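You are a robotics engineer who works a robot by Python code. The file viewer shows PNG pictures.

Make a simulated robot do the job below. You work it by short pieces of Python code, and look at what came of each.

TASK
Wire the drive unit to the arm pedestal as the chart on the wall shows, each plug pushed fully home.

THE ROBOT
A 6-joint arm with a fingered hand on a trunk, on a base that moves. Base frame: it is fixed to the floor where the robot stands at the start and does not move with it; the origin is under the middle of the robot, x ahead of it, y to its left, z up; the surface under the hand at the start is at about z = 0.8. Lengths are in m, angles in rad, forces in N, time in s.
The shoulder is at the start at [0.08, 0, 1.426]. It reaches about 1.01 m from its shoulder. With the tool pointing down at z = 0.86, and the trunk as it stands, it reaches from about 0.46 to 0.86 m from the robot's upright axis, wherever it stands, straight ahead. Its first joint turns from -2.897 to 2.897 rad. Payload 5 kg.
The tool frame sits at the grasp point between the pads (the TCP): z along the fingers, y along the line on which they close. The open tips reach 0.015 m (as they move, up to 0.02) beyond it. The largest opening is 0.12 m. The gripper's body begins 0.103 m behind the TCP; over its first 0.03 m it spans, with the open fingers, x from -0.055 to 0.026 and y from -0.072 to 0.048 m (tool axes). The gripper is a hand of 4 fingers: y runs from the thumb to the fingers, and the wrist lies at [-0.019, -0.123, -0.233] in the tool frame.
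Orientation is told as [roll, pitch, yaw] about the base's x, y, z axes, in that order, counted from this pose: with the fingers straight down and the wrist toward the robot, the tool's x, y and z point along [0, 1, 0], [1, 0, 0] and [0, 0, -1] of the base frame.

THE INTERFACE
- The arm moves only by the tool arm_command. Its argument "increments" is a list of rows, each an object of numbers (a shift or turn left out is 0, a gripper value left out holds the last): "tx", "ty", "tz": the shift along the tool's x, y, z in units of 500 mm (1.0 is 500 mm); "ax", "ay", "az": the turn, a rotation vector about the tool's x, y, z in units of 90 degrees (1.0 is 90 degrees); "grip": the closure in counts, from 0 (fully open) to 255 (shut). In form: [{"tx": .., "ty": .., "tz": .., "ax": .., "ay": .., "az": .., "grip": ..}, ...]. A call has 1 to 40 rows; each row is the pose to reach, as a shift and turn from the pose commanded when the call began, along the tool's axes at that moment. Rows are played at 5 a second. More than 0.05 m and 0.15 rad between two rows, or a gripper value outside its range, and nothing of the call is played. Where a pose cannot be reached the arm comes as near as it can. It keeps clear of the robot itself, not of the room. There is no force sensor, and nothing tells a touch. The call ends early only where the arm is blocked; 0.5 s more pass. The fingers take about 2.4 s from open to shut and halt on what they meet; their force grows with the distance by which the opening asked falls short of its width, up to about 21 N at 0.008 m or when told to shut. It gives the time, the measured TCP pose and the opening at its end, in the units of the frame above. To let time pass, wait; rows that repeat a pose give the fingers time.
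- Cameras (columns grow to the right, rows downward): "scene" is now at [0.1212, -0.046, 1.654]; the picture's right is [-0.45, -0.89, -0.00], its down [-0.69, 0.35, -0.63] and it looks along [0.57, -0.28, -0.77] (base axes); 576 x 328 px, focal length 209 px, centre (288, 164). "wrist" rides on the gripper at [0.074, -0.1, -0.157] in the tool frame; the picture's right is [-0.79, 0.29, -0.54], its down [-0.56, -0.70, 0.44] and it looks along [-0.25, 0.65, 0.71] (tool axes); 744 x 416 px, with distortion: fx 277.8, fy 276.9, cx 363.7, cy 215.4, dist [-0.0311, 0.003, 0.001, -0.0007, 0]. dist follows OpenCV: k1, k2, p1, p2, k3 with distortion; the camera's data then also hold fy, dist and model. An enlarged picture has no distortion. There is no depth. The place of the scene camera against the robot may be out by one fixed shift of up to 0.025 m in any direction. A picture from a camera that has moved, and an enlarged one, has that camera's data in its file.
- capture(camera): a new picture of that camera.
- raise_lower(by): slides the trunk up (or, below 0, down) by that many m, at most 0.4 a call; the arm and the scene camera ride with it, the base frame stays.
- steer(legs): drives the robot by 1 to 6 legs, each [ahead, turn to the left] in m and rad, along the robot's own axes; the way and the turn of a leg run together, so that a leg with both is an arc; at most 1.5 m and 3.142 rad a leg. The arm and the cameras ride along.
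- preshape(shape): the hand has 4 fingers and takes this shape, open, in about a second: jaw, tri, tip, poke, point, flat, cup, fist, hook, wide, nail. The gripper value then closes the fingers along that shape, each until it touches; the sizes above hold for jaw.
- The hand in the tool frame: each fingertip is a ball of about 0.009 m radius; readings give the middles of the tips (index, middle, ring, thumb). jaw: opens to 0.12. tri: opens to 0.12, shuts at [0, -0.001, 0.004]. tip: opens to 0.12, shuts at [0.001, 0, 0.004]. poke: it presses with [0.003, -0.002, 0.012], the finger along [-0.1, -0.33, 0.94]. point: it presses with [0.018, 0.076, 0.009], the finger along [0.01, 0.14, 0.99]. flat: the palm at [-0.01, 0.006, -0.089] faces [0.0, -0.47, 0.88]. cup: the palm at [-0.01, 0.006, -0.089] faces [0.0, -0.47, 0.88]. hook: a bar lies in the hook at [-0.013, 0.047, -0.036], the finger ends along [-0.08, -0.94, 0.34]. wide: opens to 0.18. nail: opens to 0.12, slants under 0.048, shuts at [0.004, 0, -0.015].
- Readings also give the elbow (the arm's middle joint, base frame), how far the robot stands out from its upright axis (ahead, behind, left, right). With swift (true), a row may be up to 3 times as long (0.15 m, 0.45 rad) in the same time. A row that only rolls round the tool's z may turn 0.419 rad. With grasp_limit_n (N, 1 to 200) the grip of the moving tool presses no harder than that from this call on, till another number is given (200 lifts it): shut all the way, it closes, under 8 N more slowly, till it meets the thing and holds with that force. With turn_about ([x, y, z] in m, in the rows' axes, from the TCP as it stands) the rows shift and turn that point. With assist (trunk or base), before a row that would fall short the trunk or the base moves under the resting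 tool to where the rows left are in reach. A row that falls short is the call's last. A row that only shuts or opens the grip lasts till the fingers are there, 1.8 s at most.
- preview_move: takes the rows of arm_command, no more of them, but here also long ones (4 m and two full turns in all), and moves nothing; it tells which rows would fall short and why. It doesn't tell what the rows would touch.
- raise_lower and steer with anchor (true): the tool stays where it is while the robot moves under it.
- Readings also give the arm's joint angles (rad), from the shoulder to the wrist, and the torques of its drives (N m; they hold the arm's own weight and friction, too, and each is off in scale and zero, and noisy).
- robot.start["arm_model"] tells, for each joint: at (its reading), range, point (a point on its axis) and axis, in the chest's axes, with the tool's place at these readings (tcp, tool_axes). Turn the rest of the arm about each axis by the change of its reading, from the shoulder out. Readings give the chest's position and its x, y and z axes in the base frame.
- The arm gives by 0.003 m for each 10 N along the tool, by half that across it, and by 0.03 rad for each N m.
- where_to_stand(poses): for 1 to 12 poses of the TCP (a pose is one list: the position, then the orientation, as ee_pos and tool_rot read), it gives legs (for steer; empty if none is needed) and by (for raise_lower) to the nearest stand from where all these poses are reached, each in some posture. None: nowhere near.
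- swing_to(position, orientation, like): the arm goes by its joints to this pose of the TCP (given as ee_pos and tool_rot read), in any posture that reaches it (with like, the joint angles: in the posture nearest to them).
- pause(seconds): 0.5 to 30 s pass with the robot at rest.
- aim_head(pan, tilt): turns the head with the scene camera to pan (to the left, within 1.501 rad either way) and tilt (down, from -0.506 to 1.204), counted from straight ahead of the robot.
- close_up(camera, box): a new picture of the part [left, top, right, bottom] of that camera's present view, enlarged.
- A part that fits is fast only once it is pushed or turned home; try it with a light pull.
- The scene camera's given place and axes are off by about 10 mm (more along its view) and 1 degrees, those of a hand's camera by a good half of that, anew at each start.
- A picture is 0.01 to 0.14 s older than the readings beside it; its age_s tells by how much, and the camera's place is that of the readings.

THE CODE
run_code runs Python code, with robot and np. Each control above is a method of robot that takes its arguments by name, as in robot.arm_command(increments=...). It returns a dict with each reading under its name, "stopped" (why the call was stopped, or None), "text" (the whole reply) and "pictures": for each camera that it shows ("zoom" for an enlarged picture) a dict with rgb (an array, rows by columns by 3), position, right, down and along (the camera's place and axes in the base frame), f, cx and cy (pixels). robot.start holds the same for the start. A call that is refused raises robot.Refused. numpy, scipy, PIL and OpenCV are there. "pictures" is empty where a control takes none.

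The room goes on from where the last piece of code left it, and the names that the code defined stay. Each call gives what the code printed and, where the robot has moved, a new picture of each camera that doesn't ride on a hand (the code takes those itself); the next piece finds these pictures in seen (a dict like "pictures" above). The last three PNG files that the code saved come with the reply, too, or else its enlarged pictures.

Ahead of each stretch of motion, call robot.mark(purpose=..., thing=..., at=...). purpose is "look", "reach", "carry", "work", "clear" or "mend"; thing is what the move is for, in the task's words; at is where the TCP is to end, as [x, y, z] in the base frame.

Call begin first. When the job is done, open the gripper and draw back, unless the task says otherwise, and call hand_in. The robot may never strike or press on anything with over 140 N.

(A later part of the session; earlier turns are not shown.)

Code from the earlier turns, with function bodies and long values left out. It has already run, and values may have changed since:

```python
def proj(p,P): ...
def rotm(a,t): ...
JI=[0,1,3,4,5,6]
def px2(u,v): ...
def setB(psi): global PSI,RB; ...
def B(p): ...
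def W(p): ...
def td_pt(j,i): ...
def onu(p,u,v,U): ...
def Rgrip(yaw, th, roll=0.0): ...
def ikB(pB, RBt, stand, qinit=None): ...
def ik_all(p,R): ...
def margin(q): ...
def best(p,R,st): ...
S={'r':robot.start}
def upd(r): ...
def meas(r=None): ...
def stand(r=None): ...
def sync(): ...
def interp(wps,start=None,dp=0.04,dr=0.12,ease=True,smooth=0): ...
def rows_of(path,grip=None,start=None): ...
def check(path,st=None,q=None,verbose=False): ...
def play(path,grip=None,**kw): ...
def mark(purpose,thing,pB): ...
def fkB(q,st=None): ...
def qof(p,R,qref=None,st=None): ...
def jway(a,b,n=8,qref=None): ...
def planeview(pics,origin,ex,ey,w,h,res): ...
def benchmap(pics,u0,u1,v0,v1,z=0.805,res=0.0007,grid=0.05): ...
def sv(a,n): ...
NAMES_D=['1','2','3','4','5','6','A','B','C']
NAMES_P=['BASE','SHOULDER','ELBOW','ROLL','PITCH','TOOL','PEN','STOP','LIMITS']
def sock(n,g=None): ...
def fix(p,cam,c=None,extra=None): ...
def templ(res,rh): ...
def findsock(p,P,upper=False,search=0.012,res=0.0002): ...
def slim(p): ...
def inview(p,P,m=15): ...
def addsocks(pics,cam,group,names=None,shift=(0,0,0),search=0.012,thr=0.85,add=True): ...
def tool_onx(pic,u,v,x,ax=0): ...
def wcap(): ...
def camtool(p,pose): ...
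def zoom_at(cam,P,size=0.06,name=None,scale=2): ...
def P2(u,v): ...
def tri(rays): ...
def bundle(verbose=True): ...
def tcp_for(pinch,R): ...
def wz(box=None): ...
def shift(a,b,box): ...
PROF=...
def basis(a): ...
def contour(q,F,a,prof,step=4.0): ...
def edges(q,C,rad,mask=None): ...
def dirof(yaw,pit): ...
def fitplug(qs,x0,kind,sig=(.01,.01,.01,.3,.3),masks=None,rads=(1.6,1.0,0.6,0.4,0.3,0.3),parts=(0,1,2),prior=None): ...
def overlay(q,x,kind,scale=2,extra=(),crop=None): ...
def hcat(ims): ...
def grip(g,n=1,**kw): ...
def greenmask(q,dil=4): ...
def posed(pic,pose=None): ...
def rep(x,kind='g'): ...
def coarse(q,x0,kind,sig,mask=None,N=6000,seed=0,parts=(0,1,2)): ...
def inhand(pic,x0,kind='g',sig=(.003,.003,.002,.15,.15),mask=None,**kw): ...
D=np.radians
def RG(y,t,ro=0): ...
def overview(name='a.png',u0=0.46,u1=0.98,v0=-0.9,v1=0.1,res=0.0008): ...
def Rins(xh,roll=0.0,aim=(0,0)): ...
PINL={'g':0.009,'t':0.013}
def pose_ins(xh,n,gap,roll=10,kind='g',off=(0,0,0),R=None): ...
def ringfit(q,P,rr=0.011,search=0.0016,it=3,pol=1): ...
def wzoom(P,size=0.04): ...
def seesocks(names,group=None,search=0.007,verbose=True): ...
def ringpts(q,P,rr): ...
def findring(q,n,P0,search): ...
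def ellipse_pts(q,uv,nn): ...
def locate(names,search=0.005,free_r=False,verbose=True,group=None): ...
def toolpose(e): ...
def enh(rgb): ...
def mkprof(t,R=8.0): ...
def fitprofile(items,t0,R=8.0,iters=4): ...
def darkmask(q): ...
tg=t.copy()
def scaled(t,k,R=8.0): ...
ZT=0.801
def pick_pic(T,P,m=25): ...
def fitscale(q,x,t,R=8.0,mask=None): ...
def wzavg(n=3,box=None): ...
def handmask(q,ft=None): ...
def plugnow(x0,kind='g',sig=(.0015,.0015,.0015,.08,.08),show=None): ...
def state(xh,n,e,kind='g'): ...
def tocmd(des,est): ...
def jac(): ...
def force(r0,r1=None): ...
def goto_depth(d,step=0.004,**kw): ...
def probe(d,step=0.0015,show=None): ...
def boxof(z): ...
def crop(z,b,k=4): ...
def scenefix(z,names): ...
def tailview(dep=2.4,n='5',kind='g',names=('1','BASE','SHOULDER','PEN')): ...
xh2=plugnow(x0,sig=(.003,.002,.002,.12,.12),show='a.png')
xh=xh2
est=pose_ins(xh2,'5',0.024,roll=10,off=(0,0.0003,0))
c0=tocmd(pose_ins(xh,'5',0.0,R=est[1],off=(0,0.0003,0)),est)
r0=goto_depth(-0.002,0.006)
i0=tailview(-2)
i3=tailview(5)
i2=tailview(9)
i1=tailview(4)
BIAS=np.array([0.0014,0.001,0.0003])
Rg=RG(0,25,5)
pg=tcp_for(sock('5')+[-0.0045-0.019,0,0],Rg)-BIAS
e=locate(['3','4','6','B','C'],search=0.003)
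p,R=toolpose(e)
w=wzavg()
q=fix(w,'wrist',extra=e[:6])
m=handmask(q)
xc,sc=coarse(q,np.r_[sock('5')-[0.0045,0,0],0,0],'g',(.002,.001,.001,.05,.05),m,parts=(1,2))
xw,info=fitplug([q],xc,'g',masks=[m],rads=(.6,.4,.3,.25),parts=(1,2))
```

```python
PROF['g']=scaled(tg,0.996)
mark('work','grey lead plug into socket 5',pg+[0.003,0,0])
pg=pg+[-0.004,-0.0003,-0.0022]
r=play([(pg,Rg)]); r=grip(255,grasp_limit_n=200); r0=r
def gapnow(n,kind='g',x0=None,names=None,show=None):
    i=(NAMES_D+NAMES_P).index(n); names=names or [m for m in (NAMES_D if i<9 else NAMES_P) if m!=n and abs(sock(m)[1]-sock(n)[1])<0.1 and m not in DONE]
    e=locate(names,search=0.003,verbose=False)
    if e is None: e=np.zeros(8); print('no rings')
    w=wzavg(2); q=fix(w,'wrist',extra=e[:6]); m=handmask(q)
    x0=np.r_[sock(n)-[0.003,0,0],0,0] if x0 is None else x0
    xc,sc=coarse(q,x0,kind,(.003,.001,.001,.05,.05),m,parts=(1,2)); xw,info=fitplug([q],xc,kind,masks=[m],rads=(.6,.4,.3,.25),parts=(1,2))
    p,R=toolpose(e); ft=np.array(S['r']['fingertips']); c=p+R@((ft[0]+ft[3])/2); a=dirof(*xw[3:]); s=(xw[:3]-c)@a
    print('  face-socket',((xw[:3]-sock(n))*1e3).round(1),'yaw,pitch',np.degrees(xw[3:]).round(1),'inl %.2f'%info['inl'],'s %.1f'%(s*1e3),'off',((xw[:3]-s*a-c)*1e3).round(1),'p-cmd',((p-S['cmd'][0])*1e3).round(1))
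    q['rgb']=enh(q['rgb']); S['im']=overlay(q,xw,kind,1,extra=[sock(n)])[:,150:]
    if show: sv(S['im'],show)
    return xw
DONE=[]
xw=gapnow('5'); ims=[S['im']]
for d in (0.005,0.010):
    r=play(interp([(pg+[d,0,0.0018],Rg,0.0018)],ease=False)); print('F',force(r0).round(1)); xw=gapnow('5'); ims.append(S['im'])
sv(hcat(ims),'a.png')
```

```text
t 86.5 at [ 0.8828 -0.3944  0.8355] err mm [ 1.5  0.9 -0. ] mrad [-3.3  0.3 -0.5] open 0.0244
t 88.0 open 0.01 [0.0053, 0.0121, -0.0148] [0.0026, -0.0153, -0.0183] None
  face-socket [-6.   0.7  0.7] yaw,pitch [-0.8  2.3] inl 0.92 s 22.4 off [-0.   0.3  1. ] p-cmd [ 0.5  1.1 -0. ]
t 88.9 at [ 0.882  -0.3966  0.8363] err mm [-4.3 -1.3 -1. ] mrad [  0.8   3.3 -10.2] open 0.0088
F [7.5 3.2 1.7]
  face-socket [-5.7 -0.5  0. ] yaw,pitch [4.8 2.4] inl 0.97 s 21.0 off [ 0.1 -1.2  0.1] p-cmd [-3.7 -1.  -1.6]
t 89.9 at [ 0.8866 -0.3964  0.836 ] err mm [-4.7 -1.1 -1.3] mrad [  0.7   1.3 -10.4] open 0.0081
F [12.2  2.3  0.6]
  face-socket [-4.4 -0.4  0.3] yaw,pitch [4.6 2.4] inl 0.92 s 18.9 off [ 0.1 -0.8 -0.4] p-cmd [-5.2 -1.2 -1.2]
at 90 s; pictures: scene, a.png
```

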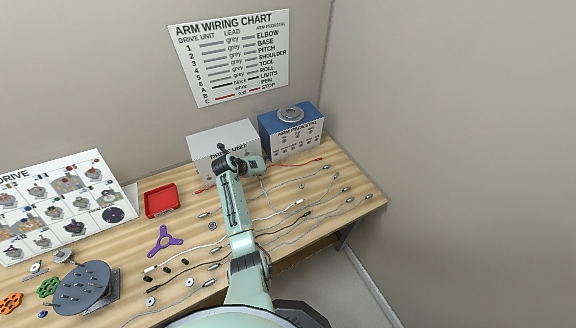

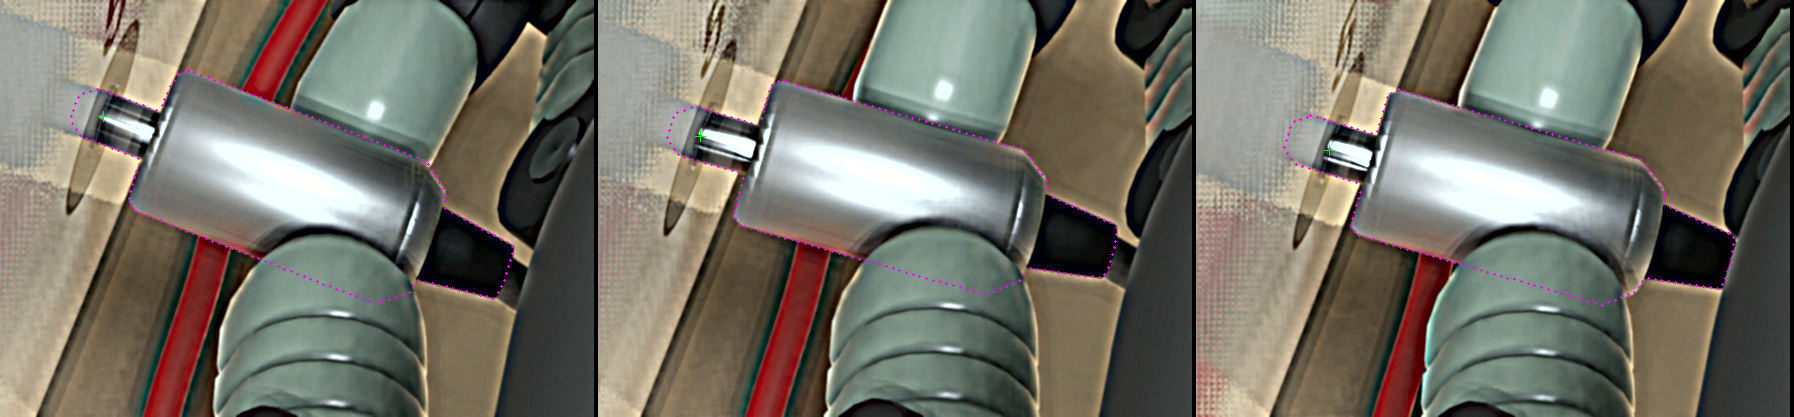

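```python
def pivot(n,dyaw,dpitch,adv=0.0,shift_=(0,0,0),steps=2):
    """turn the commanded pose about the socket mouth; + dpitch lifts the pin's nose"""
    Q=rotm(np.array([0,0,1.]),D(dyaw))@rotm(np.array([0,-1.,0]),D(dpitch)); p,R=S['cmd']; o=sock(n)-BIAS+[0.004,0,0]
    pn=o+Q@(p-o)+[adv,0,0]+np.array(shift_); path=interp([(pn,Q@R,max(1e-4,np.linalg.norm(pn-p)/steps))],ease=False); r=play(path); print('F',force(r0).round(1)); return r
pivot('5',-6,-2.5,0.001); xw=gapnow('5',x0=xw); ims=[S['im']]
sv(hcat(ims),'a.png')
```

```text
t 90.6 at [ 0.8876 -0.394   0.8385] err mm [-4.2 -0.7  0.4] mrad [-0.6 -3.4 -8.3] open 0.0081
F [7.8 0.9 1.3]
no rings
  face-socket [-0.4  3.1  1.3] yaw,pitch [-3.   0.3] inl 0.90 s 18.6 off [-0.  -0.4 -0.9] p-cmd [-3.   2.6 -0.4]
at 91 s; pictures: scene, a.png
```

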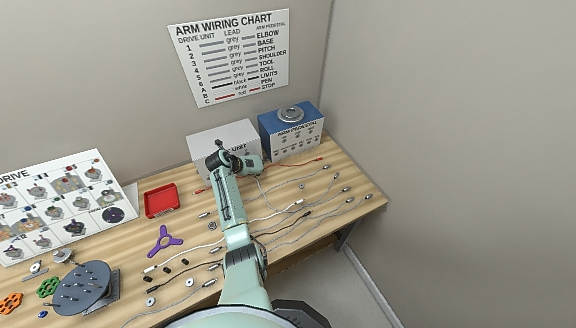

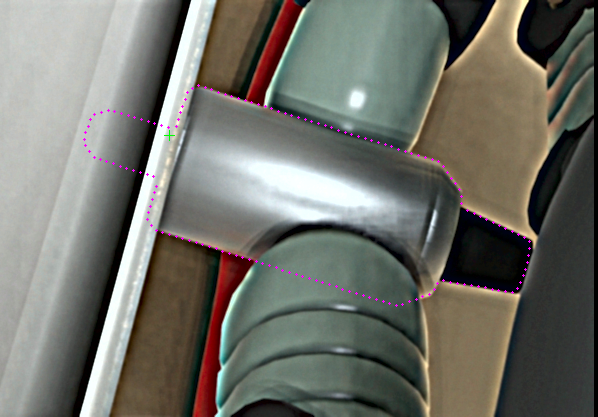

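```python
def adv(d,step=0.002,**kw):
    p,R=S['cmd']; r=play(interp([(p+[d,0,0],R,step)],ease=False),**kw); print('F',force(r0).round(1)); return r
adv(0.004); zA=robot.close_up(camera='scene',box=S['refbox'])['pictures']['zoom']
adv(-0.014,0.004); zB=robot.close_up(camera='scene',box=S['refbox'])['pictures']['zoom']
xw=gapnow('5',x0=np.r_[sock('5'),0,0],show='a.png')
```

```text
t 91.3 at [ 0.8891 -0.3931  0.8374] err mm [-6.7  0.2 -0.7] mrad [-0.2 -0.4 -6. ] open 0.0088
F [12.   1.   1.5]
t 92.5 at [ 0.8861 -0.3915  0.8377] err mm [ 4.3  1.8 -0.4] mrad [ 0.5 -2.5  1.8] open 0.0082
F [-7.1  0.2  1. ]
no rings
  face-socket [-0.6  0.8  1.9] yaw,pitch [-5.4 -0.4] inl 0.92 s 19.1 off [-0.1 -0.9 -0.3] p-cmd [ 4.5  0.9 -0.2]
at 92 s; pictures: scene, a.png
```

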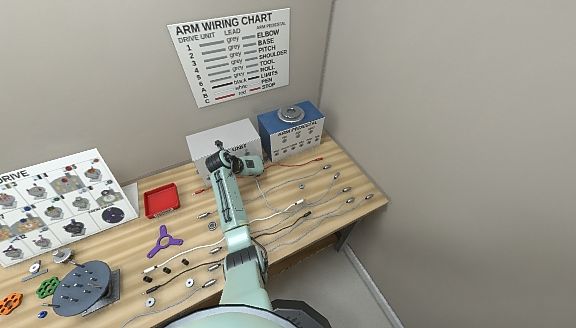

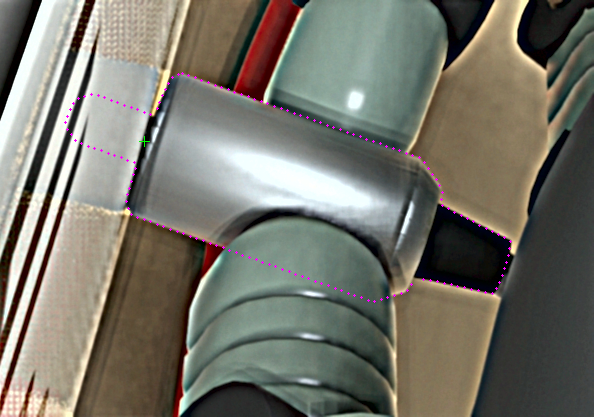

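```python
adv(0.0065,0.004)
p,R=S['cmd']; mark('clear','grey lead plug in socket 5',p+[-0.03,0,0.02])
r=grip(206)
r=play(interp([(p+[-0.012,0,0.012],R,0.008),(p+[-0.03,0,0.02],R,0.012)],ease=False))
def seat(n,kind='g',show='a.png'):
    i=(NAMES_D+NAMES_P).index(n); names=[m for m in (NAMES_D if i<9 else NAMES_P) if m!=n and abs(sock(m)[1]-sock(n)[1])<0.12 and m not in DONE]
    e=locate(names,search=0.004,verbose=False)
    if e is None: e=np.zeros(8); print('no rings')
    z=wzoom(sock(n)-[0.015,0,0],0.04); q=fix(z,'wrist',extra=e[:6]); m=greenmask(q)
    xc,sc=coarse(q,np.r_[sock(n),0,0],kind,(.0015,.001,.001,.04,.04),m,parts=(1,2)); xw,info=fitplug([q],xc,kind,masks=[m],rads=(.6,.4,.3,.25),parts=(1,2))
    print('  seat: face-socket',((xw[:3]-sock(n))*1e3).round(1),'yaw,pitch',np.degrees(xw[3:]).round(1),'inl %.2f'%info['inl']); q['rgb']=enh(q['rgb'])
    S['im']=overlay(q,xw,kind,2,crop=(sock(n)-[0.015,0,0],900,600))
    if show: sv(S['im'],show)
    return xw
seat('5'); overview('b.png',v1=-0.1,res=0.0008);
```

```text
t 93.2 at [ 0.887  -0.393   0.8373] err mm [-1.3  0.3 -0.8] mrad [-0.9  2.6  1.3] open 0.0083
F [ 4.2 -1.2  0.8]
t 94.7 open 0.0253 [0.0042, 0.0215, -0.0146] [0.0031, -0.0217, -0.0172] None
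t 96.0 at [ 0.8596 -0.3918  0.8576] err mm [ 1.3  1.5 -0.5] mrad [-3.4 -2.1  1.8] open 0.0249
  seat: face-socket [-0.5  0.1 -0.4] yaw,pitch [-4.4 -1.3] inl 0.95
at 96 s; pictures: scene, a.png, b.png
```

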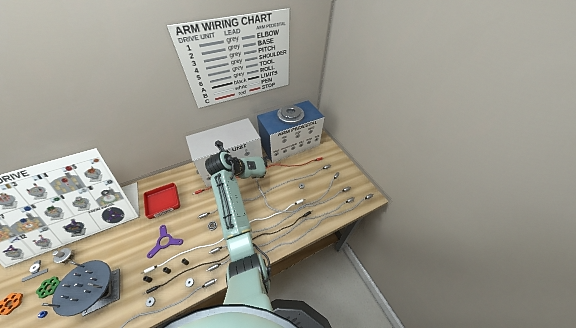

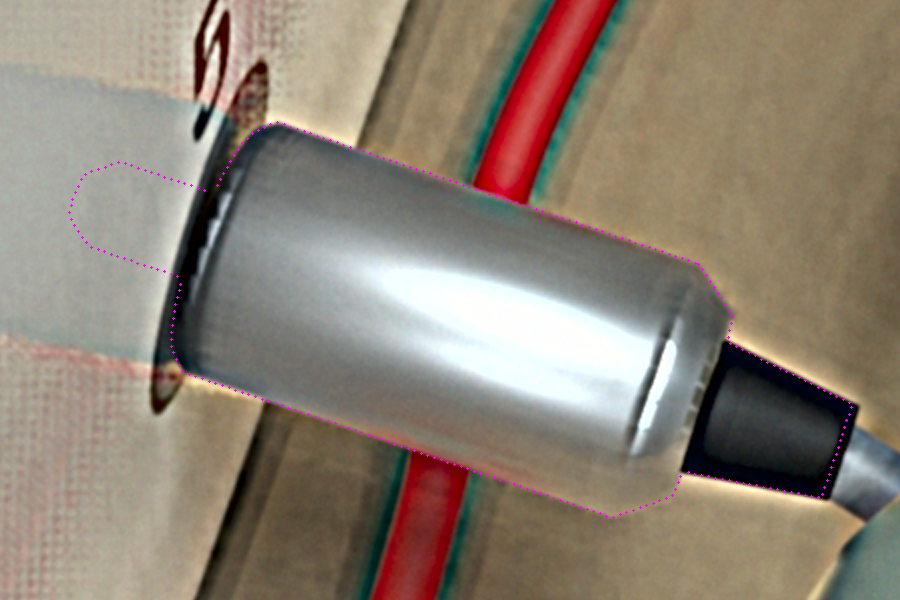

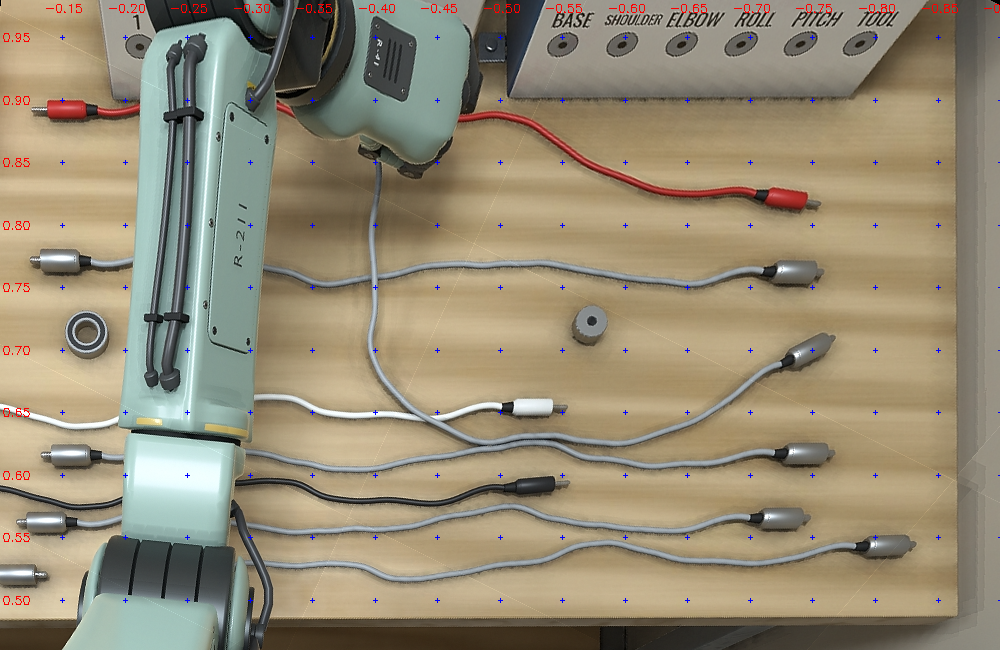

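```python
DONE.append('5'); RAD={'g':0.008,'t':0.006}
def findplug(u,v,yaw,kind='g',sig=(.003,.003,1e-5,.08,1e-4),show=None):
    x0=np.array([u,v,ZT+RAD[kind],D(yaw),0]); z=zoom_at('scene',x0[:3]-0.012*dirof(*x0[3:]),0.05); q=fix(z,'scene')
    xc,sc=coarse(q,x0,kind,sig,N=3000); x,info=fitplug([q],xc,kind,sig=(.01,.01,1e-5,.3,1e-4),rads=(1,.6,.4))
    print('plug',x[:2].round(4),'yaw %.1f inl %.2f sc %.2f'%(np.degrees(x[3]),info['inl'],sc))
    if show: sv(overlay(q,x,kind,5,crop=(x[:3]-0.012*dirof(*x[3:]),500,400)),show)
    return x
def grasp_pose(x,th=28,s=0.021,zp=None,roll=0,dyaw=0):
    R=Rgrip(x[3]+D(dyaw),D(th),D(roll)); c=x[:3]-s*dirof(x[3],0); c[2]=ZT+0.008 if zp is None else zp
    return tcp_for(c,R)-BIAS,R
def wristplug(x,kind='g',show='a.png',sig=(.002,.002,1e-5,.05,1e-4)):
    pose=(S['cmd'][0]+BIAS,S['cmd'][1]); z=wzoom(x[:3]-0.012*dirof(x[3],0),0.045); q=posed(z,pose); m=greenmask(q)
    xc,sc=coarse(q,x,kind,sig,m); xn,info=fitplug([q],xc,kind,sig=(.01,.01,1e-5,.3,1e-4),masks=[m],rads=(.8,.5,.3,.3))
    print('wrist plug',xn[:2].round(4),'yaw %.1f'%np.degrees(xn[3]),'moved',((xn-x)[:2]*1e3).round(1),'inl %.2f sc %.2f'%(info['inl'],sc))
    S['im']=overlay(q,xn,kind,1)
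    if show: sv(S['im'],show)
    return xn
xp=findplug(0.7035,-0.7602,-62.5)
pg,Rg=grasp_pose(xp); hov=pg+[0,0,0.03]
p,R=S['cmd']
wps=[(p+[-0.02,-0.02,0.04],R),([0.75,-0.62,0.90],RG(-45,28)),(hov+[0,0,0.015],Rg),(hov,Rg,0.015)]
path=interp(wps,smooth=2); qs=check(path+[(pg,Rg)])
print(robot.preview_move(increments=rows_of(path))['text'][:100])
mark('reach','grey lead plug for TOOL',pg); r=play(path,grip=198)
xp=wristplug(xp)
```

```text
plug [ 0.7061 -0.7585] yaw -62.8 inl 0.97 sc 1.07
rows 15 min margin 0.31 max joint step 0.14 end q [ 0.62  0.65  0.84 -0.79 -1.46  2.3 ]
every row is in reach
fingertips at the last pose, as now bent (base frame): [[0.427, -0.915, 0.838]
t 99.2 at [ 0.6985 -0.7443  0.8241] err mm [2.  0.4 0.7] mrad [ 1.5 -1.5 -1.7] open 0.0272
wrist plug [ 0.7083 -0.7607] yaw -62.9 moved [ 2.2 -2.3] inl 0.95 sc 0.95
at 99 s; pictures: scene, a.png
```

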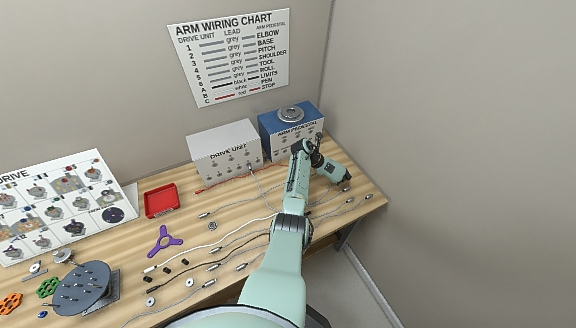

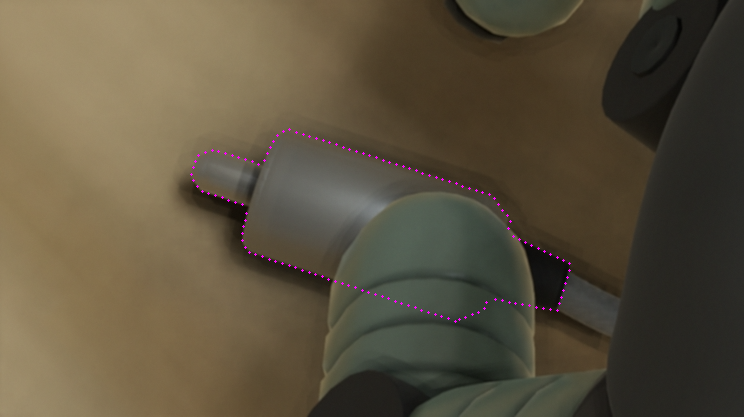

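```python
def take(xp,kind='g',th=28,s=0.021,zp=None,dyaw=0,show='a.png',roll=0):
    pg,Rg=grasp_pose(xp,th,s,zp,roll,dyaw); ra=S['r']
    r=play(interp([(pg+[0,0,0.008],Rg,0.009),(pg,Rg,0.004)],ease=False)); print('  tips',r['fingertips'][0],r['fingertips'][3],'F',force(ra).round(1))
    r=grip(255,grasp_limit_n=5); print('  F',force(ra).round(1))
    p,R=S['cmd'][0]+BIAS,S['cmd'][1]; a=R.T@dirof(xp[3],0); x0=np.r_[R.T@(xp[:3]-p),np.arctan2(a[1],a[0]),np.arcsin(a[2])]
    return plugnow(x0,kind,sig=(.0015,.002,.001,.08,.03),show=show)
xh=take(xp,zp=0.808)
```

```text
t 100.7 at [ 0.7008 -0.7463  0.7945] err mm [2.1 0.7 2.1] mrad [-1.6 -4.2  0.7] open 0.0268
  tips [0.0042, 0.0215, -0.0146] [0.0027, -0.0223, -0.0173] F [ 0.1 -0.9 -4.1]
t 101.4 open 0.0183 [0.0044, 0.0159, -0.0133] [0.0047, -0.0193, -0.0161] None
  F [-1.  -1.3 -4.5]
face [20.8 -1.4 -3.6] yaw,tilt [-0.8 27.7] pinch s 19.6 off [-1.1  0.5  2. ]
  n 178 inl 0.86 sc 0.93 tips [0.0044, 0.0159, -0.0133] [0.0047, -0.0193, -0.0161]
at 102 s; pictures: scene, a.png
```

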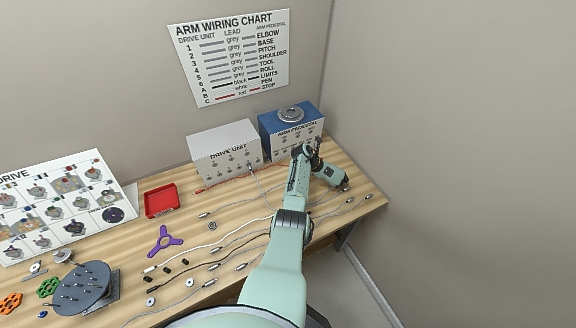

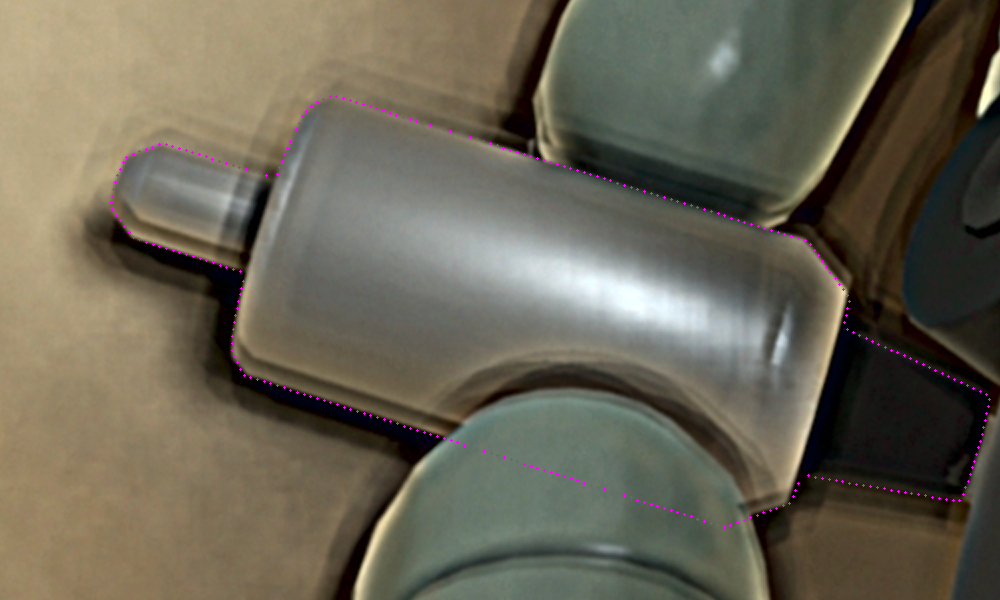

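```python
r=grip(255,grasp_limit_n=8)
xh=plugnow(xh)
if 0.006<r['opening']<0.0165:
    p,R=S['cmd']; mark('carry','grey lead plug for TOOL',p+[0,0,0.03])
    r=play([(p+[0,0,d],R) for d in (0.006,0.014,0.026)]); xh=plugnow(xh,show='a.png')
```

```text
t 102.2 open 0.0111 [0.0051, 0.0118, -0.016] [0.0035, -0.0179, -0.0167] None
face [20.7 -3.3 -4. ] yaw,tilt [-4.  28.1] pinch s 20.3 off [-1.4  1.   2.7]
  n 170 inl 0.91 sc 0.91 tips [0.0051, 0.0118, -0.016] [0.0035, -0.0179, -0.0167]
t 103.3 at [ 0.6984 -0.745   0.8184] err mm [-0.3  2.   0. ] mrad [ 1.5 -1.5 -0.3] open 0.0098
face [20.6 -3.3 -3.5] yaw,tilt [-4.6 26.8] pinch s 20.3 off [-1.8  1.2  3.7]
  n 173 inl 0.90 sc 0.96 tips [0.0051, 0.0118, -0.016] [0.0035, -0.0179, -0.0167]
at 103 s; pictures: scene, a.png
```

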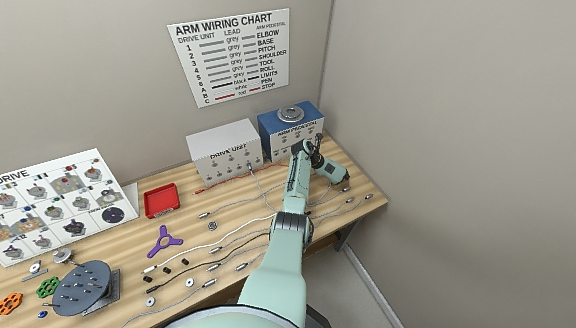

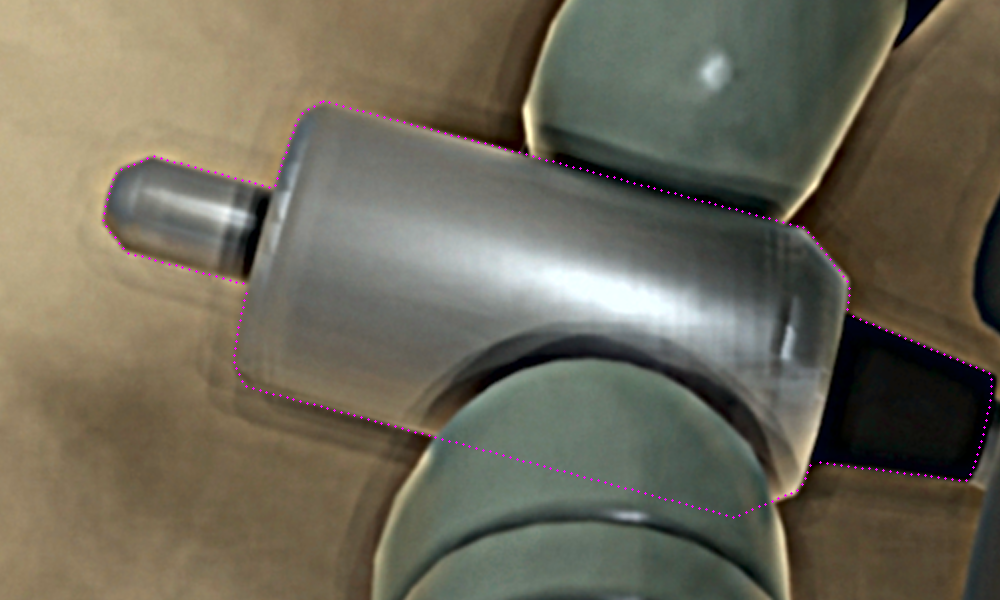

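```python
def nearnames(n,maxn=5):
    i=(NAMES_D+NAMES_P).index(n); c=[m for m in (NAMES_D if i<9 else NAMES_P) if m not in DONE and -0.08<sock(m)[1]-sock(n)[1]<0.15]
    return sorted(c,key=lambda m:np.linalg.norm(sock(m)-sock(n)))[:maxn]
def look(n,xh,kind='g',show='a.png',sig=(.0015,.0015,.0015,.08,.08),group=None):
    e=locate(nearnames(n),search=0.005,group=group); xh=plugnow(xh,kind,sig=sig,show=show); est=state(xh,n,e,kind); return xh,est
ROLL=5
pp,Rp=pose_ins(xh,'TOOL',0.025,roll=ROLL); pp=pp-BIAS; p,R=S['cmd']
wps=[(p+[0.01,0,0.08],R),(pp+[-0.05,0,0.07],RG(-15,27,3)),(pp+[-0.015,0,0.005],Rp,0.02),(pp,Rp,0.01)]
path=interp(wps,dp=0.03,smooth=2); qs=check(path+[(pp+[0.045,0,0],Rp)])
print(robot.preview_move(increments=rows_of(path))['text'][:30])
mark('carry','grey lead plug for TOOL',pp); r=play(path,grasp_limit_n=11)
xh,est=look('TOOL',xh,group='w6'); overview('b.png',v1=-0.3,res=0.001);
```

```text
row 17 out of reach [ 0.901 -0.761  0.841]
every row is in reach
fingerti
t 107.2 at [ 0.8577 -0.7596  0.8407] err mm [1.6 1.1 0. ] mrad [ 1.1  1.2 -5. ] open 0.0086
  rings [('TOOL', 60, 0.27), ('PITCH', 59, 0.33), ('LIMITS', 58, 0.38), ('ROLL', 59, 0.48)] corr [ 0.6  1.4  0.8  0.6  0.6 -1.3] r 11.032 b 0.04
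face [21.4 -2.4 -3.3] yaw,tilt [-1.5 24.7] pinch s 20.4 off [-1.7  1.   3.9]
  n 172 inl 0.90 sc 0.93 tips [0.0052, 0.0118, -0.014] [0.0041, -0.0176, -0.0173]
tip-socket [-24.9   0.2  -0.4] dir deg [-3.2  1.9] p-cmd [ 0.8  2.8 -0.5] rot [ 0.   1.2 -5.7]
at 107 s; pictures: scene, a.png, b.png
```

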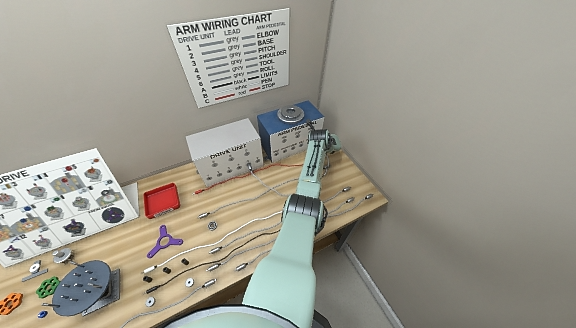

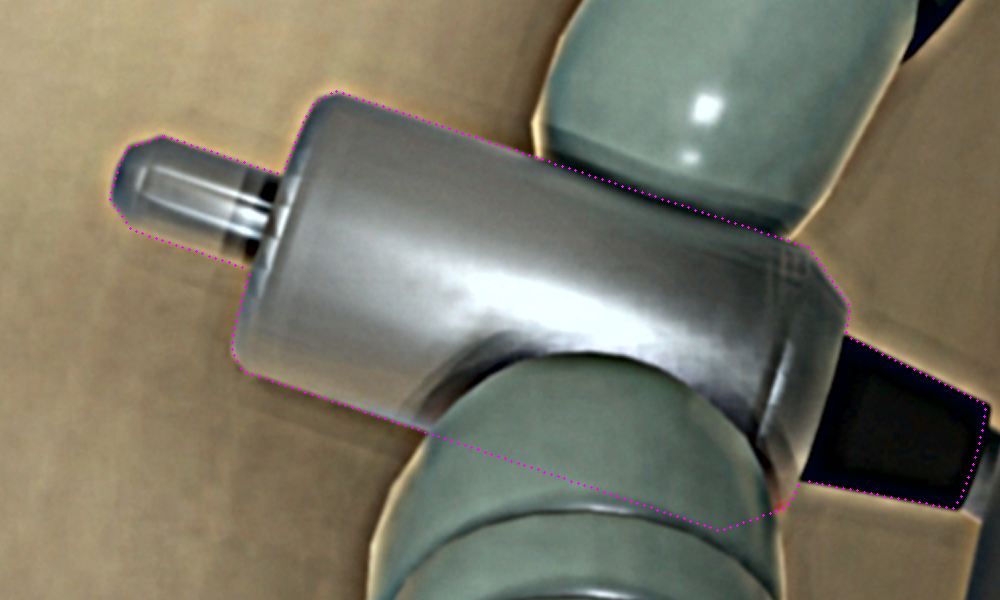

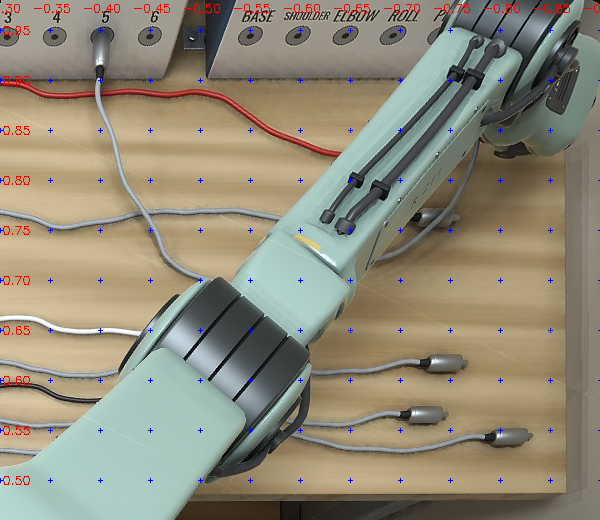

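```python
st=stand()
for dz in (0.05,0.07,0.09):
    s=ikB(pp+[0.05,0,0],rotm(np.array([0,0,1.]),D(-3))@Rp,[st[0],st[1],st[2],st[3]-dz]); print(dz,s and s[0][JI].round(2))
old=S['cmd']
r=upd(robot.raise_lower(by=-0.085,anchor=True)); print(r['stopped'],meas()[0]-old[0],stand())
xh,est=look('TOOL',xh,show=None)
```

```text
0.05 [ 0.65  0.95  0.59 -0.37 -0.92  1.36]
0.07 [ 0.65  0.93  0.67 -0.35 -0.99  1.32]
0.09 [ 0.65  0.93  0.74 -0.34 -1.05  1.3 ]
None [0.0018823  0.00065136 0.00053762] [np.float64(0.16598420546318293), np.float64(-0.22447960605978415), np.float64(0.006743473062054244), np.float64(1.2722)]
  rings [('TOOL', 60, 0.26), ('PITCH', 60, 0.27), ('LIMITS', 60, 0.32), ('ROLL', 60, 0.47)] corr [-0.6  0.4 -0.8 -0.4  1.7 -2.6] r 11.020 b 0.04
face [21.5 -2.4 -3.5] yaw,tilt [-1.3 24.5] pinch s 20.4 off [-1.7  0.9  3.7]
  n 167 inl 0.92 sc 0.94 tips [0.0052, 0.0118, -0.014] [0.0041, -0.0176, -0.0173]
tip-socket [-25.   -0.5   0.7] dir deg [-3.   2.2] p-cmd [0.7 2.  0.3] rot [-1.8 -0.9  1.4]
at 109 s; pictures: scene, 454_zoom.png, 455_zoom.png, 456_zoom.png
```

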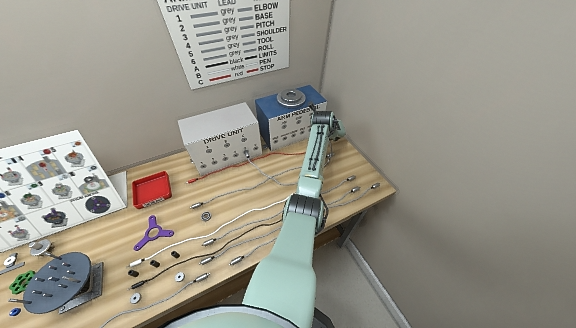

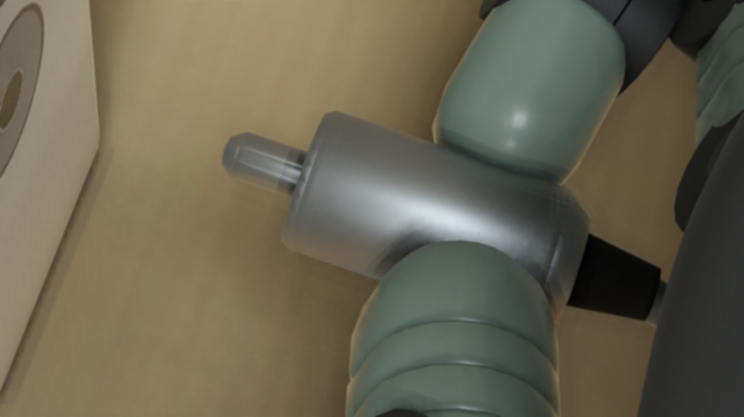

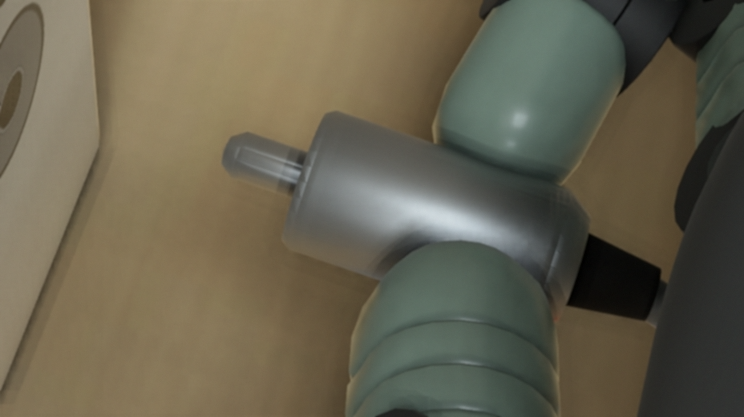

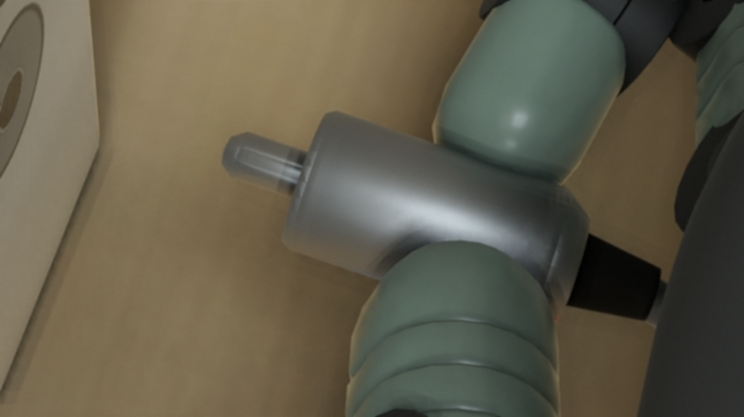

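```python
def aimpose(xh,n,gap,kind='g',yaw=-1.5,roll=None):
    R=Rins(xh,ROLL if roll is None else roll,aim=(D(yaw),0)); tipt=xh[:3]+PINL[kind]*dirof(*xh[3:])
    return sock(n)-[gap,0,0]-R@tipt,R
def start_in(n,xh,est,kind='g',depth=0.006,yaw=-1.5):
    global r0
    c=tocmd(aimpose(xh,n,0.004,kind,yaw),est); mark('work',S['what'],c[0]+[0.013,0,0])
    r0=play(interp([(c[0],c[1],0.006)],ease=False,dr=0.03)); xh,est=look(n,xh,kind,show=None,sig=(.001,.001,.001,.04,.04))
    des=aimpose(xh,n,0.0,kind,yaw); tipt=xh[:3]+PINL[kind]*dirof(*xh[3:]); d=sock(n)-(est[0]+est[1]@tipt)
    if np.hypot(d[1],d[2])>0.003: print('too far off',d); return xh,None
    p,R=S['cmd']; r=play(interp([(p+d-[0.002,0,0],R,0.003),(p+d+[depth,0,0],R,0.0027)],ease=False)); print('F',force(r0).round(1))
    return xh,gapnow(n,kind,x0=np.r_[sock(n)-[PINL[kind]-0.003,0,0],0,0],names=[m for m in nearnames(n) if m!=n],show='a.png')
S['what']='grey lead plug into TOOL'
xh,xw=start_in('TOOL',xh,est)
```

```text
t 110.2 at [ 0.878  -0.7596  0.8411] err mm [1.6 1.4 0.1] mrad [-1.  -2.8  1.4] open 0.009
  rings [('TOOL', 59, 0.21), ('PITCH', 60, 0.22), ('LIMITS', 60, 0.28), ('ROLL', 44, 0.21)] corr [-0.2  0.4 -0.2  2.2 -0.2 -1.3] r 11.013 b 0.17
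face [21.6 -2.5 -3.8] yaw,tilt [-1.  24.6] pinch s 20.3 off [-1.5  0.7  3.4]
  n 174 inl 0.91 sc 0.94 tips [0.0052, 0.0118, -0.014] [0.0041, -0.0176, -0.0173]
tip-socket [-3.6  0.1  0.3] dir deg [-1.9  0. ] p-cmd [1.2 2.  0.3] rot [-3.7 -3.7  0.1]
t 111.6 at [ 0.8861 -0.7607  0.8414] err mm [0.  0.3 0.8] mrad [-2.  -2.8  1.4] open 0.0079
F [1.8 0.8 1. ]
  face-socket [-7.1  1.  -0.1] yaw,pitch [-2.5  9.4] inl 0.94 s 17.1 off [ 1.2  0.2 -6.9] p-cmd [0.3 2.1 0.5]
at 112 s; pictures: scene, a.png
```

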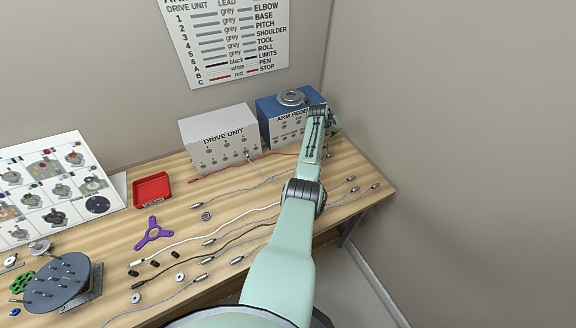

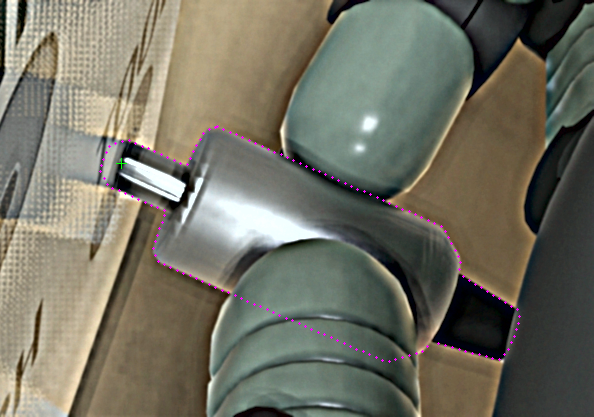

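```python
pivot('TOOL',0,-8,0.0,shift_=(0,0,-0.0005),steps=3)
r=grip(255,grasp_limit_n=200); print(force(r0).round(1))
w=wzavg(); x0=xh.copy(); x0[:3]=[0.020,-0.003,-0.004]; x0[4]=D(15)
q=posed(w); m=handmask(q); xc,sc=coarse(q,x0,'g',(.002,.0015,.0015,.06,.06),m,parts=(1,2)); x,info=fitplug([q],xc,'g',masks=[m],rads=(.6,.4,.3,.25),parts=(1,2)); rep(x)
p,R=S['cmd'][0]+[0.0005,0.002,0.0003],S['cmd'][1]; print('face-socket',((p+R@x[:3]-sock('TOOL'))*1e3).round(1),np.degrees(R@dirof(*x[3:]))[1:].round(1))
q['rgb']=enh(q['rgb']); sv(overlay(q,x,'g',1.5),'a.png')
```

```text
t 112.5 at [ 0.8833 -0.7606  0.8437] err mm [-1.3  0.4 -0. ] mrad [ 1.8 -0.9  0.5] open 0.0062
F [0.7 1.7 1.5]
t 113.2 open 0.0044 [0.0046, 0.0117, -0.0139] [0.0027, -0.0162, -0.0161] None
[0.5 1.8 1.8]
face [18.3 -2.2 -4.2] yaw,tilt [-0.6 13. ] pinch s 16.7 off [-1.6  0.3  7.1]
face-socket [-6.9  0.1 -0.2] [-3.2  3.3]
at 113 s; pictures: scene, a.png
```

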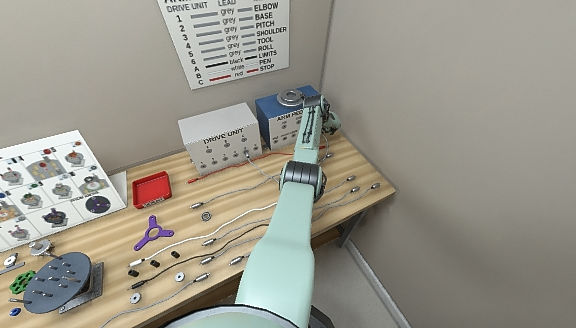

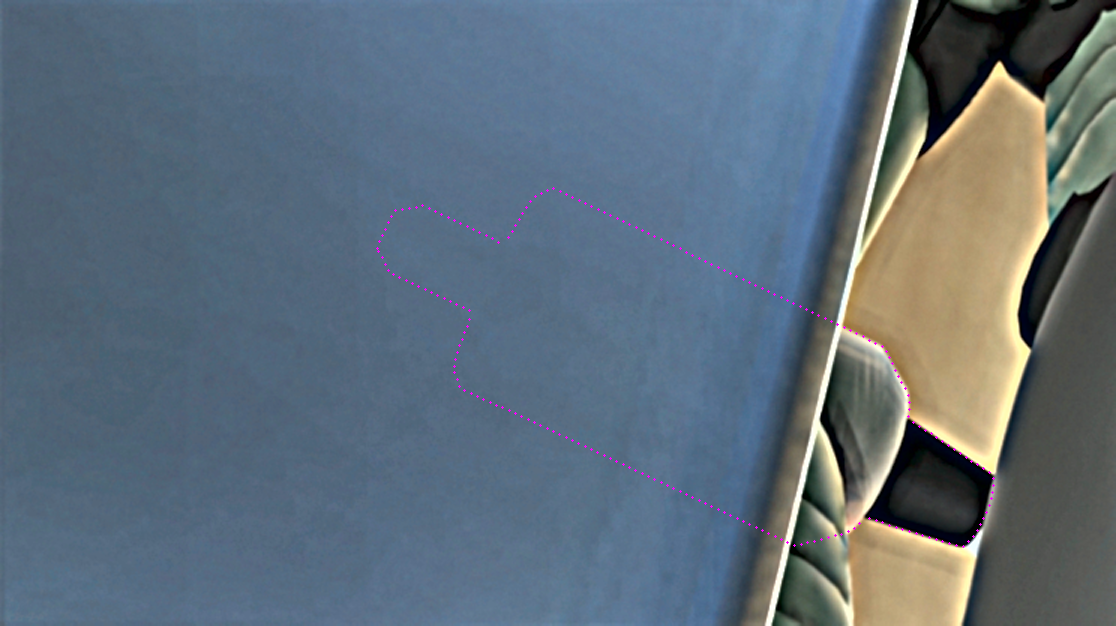

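```python
r0=S['r']; ub=meas()[0][0]
for d in (0.008,0.004,0.004):
    r=adv(d,0.002); print('   hand %.1f'%((meas()[0][0]-ub)*1e3),r['fingertips'][0],r['fingertips'][3])
zs=zoom_at('scene',sock('TOOL')-[0.04,0,0],0.05,'a.png')
```

```text
t 114.2 at [ 0.8898 -0.7611  0.8438] err mm [-2.8 -0.1  0.1] mrad [ 0.9  1.2 -2.4] open 0.0043
F [ 8.4 -1.4 -0.3]
   hand 6.3 [0.005, 0.0102, -0.0127] [0.0007, -0.0144, -0.0156]
t 114.9 at [ 0.8913 -0.7612  0.8435] err mm [-5.3 -0.2 -0.2] mrad [ 0.9  1.2 -1.4] open 0.0036
F [12.8 -1.2  0.3]
   hand 7.8 [0.0073, 0.0102, -0.0136] [0.0003, -0.0156, -0.017]
t 115.8 at [ 0.8961 -0.7618  0.8428] err mm [-4.5 -0.8 -0.9] mrad [ 1.9  1.1 -4.4] open 0.0046
F [11.7 -1.7  0.6]
   hand 12.6 [0.0076, 0.0099, -0.0137] [0.0032, -0.0162, -0.0165]
at 116 s; pictures: scene, a.png
```

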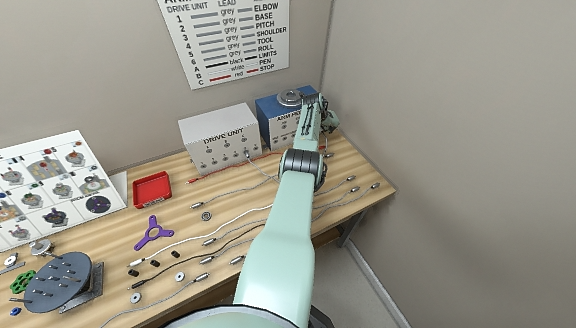

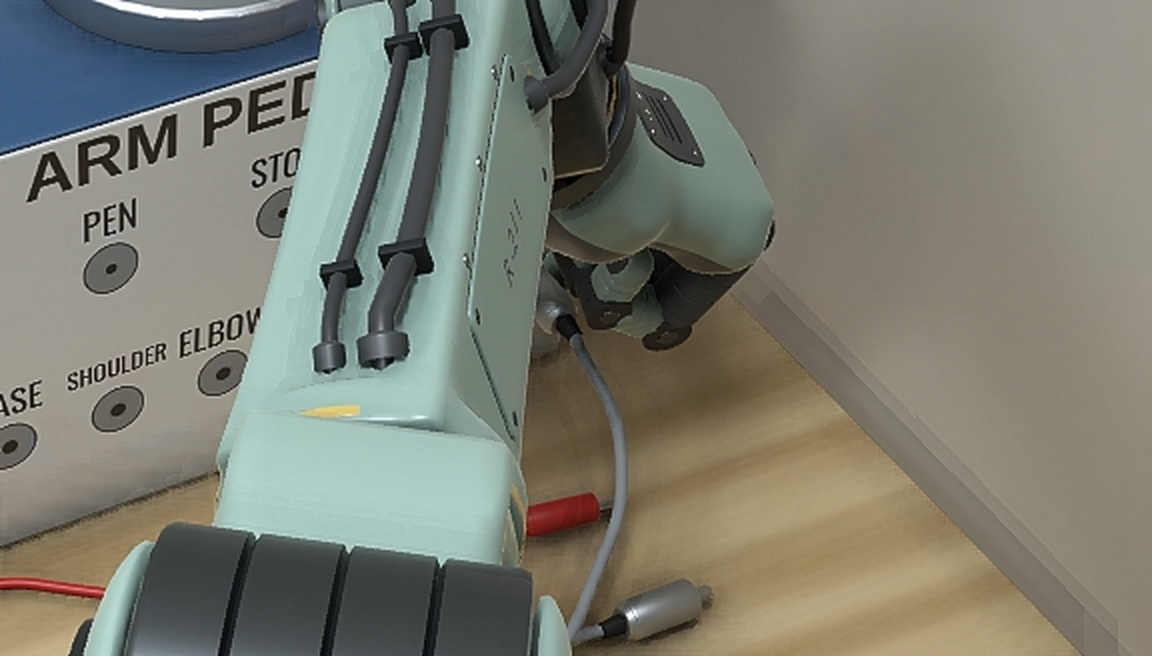

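```python
def tail(n,kind='g',deps=(0,)):
    z=zoom_at('scene',sock(n)-[0.03,0,0],0.05); q=fix(z,'scene'); d=[]
    for m in NAMES_D+NAMES_P:
        if m in DONE or m==n or not inview(q,sock(m),18): continue
        Q,sc,_=findsock(q,sock(m),(NAMES_D+NAMES_P).index(m)%9>=6,0.004)
        if sc>0.88: d.append(proj(q,W(Q))-proj(q,W(sock(m))))
    if d: m=np.mean(d,0); q['cx']+=m[0]; q['cy']+=m[1]
    print('reg',len(d),np.round(np.mean(d,0),1) if d else None); S['qs']=q
    return hcat([overlay(q,np.r_[sock(n)-[dd*1e-3,0,0],0,0],kind,9,crop=(sock(n)-[0.028,0,0],450,550)) for dd in deps])
sv(tail('TOOL',deps=(0,5)),'a.png')
```

```text
reg 3 [0.5 1.2]
at 116 s; pictures: a.png
```

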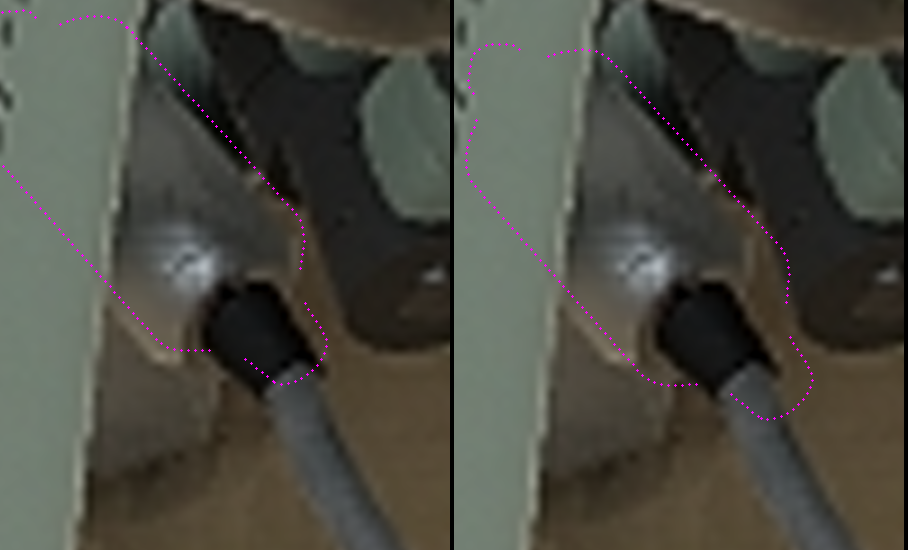

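```python
r=adv(0.003,0.0015); i1=tail('TOOL')
r=adv(-0.014,0.004); i2=tail('TOOL')
sv(hcat([i1,i2]),'b.png')
```

```text
t 116.7 at [ 0.8981 -0.7609  0.844 ] err mm [-5.5  0.1  0.3] mrad [ 0.7 -1.8 -3.6] open 0.0048
F [11.1 -2.3 -0.9]
reg 2 [0.4 1.3]
t 118.0 at [ 0.8956 -0.7595  0.8434] err mm [ 6.   1.5 -0.3] mrad [-2.4 -3.6  0.2] open 0.0031
F [-12.7   4.3   1.2]
reg 3 [0.7 1.3]
at 118 s; pictures: scene, b.png
```

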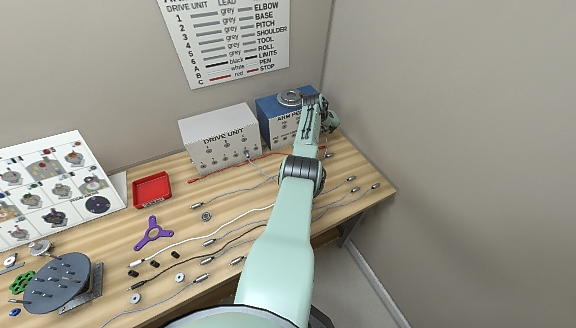

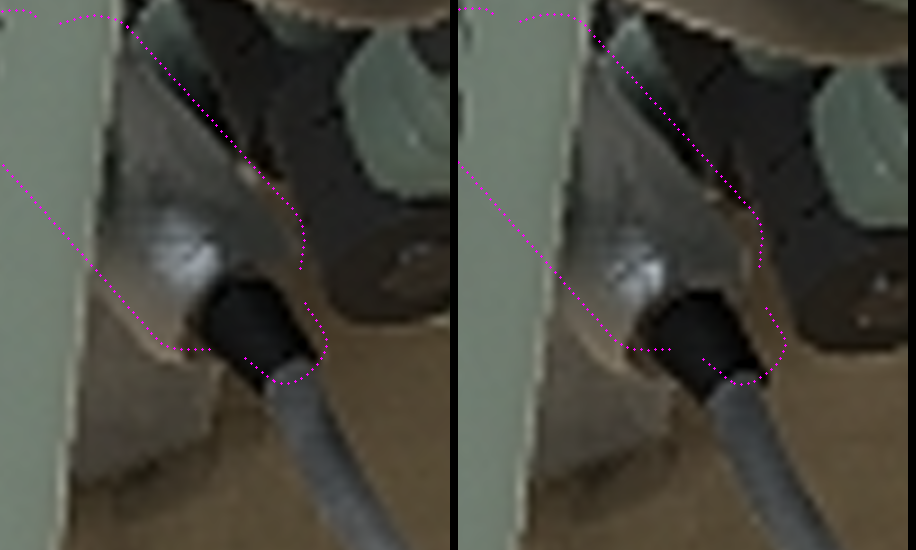

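```python
adv(0.008,0.004)
def release(n,kind='g',g=206,what=None):
    p,R=S['cmd']; Rn=rotm(np.array([0,-1.,0]),D(8))@R; mark('clear',what or 'plug in '+n,p+[-0.03,0,0.022])
    grip(g); play(interp([(p+[-0.008,0,0.012],R,0.008),(p+[-0.03,0,0.022],Rn,0.012)],ease=False))
    return seat(n,kind)
release('TOOL'); DONE.append('TOOL')
```

```text
t 118.8 at [ 0.8974 -0.7607  0.8444] err mm [-0.2  0.3  0.7] mrad [-1.3 -1.7 -1.6] open 0.0038
F [ 0.9 -0.3  0.2]
t 120.3 open 0.0252 [0.0044, 0.0212, -0.0145] [0.0018, -0.0217, -0.0161] None
t 121.6 at [ 0.8688 -0.7607  0.8652] err mm [ 1.2  0.3 -0.5] mrad [-4.  -1.7 -4.5] open 0.0243
  seat: face-socket [-1.7  0.1 -0.5] yaw,pitch [-2.5  1.8] inl 1.00
at 122 s; pictures: scene, a.png
```

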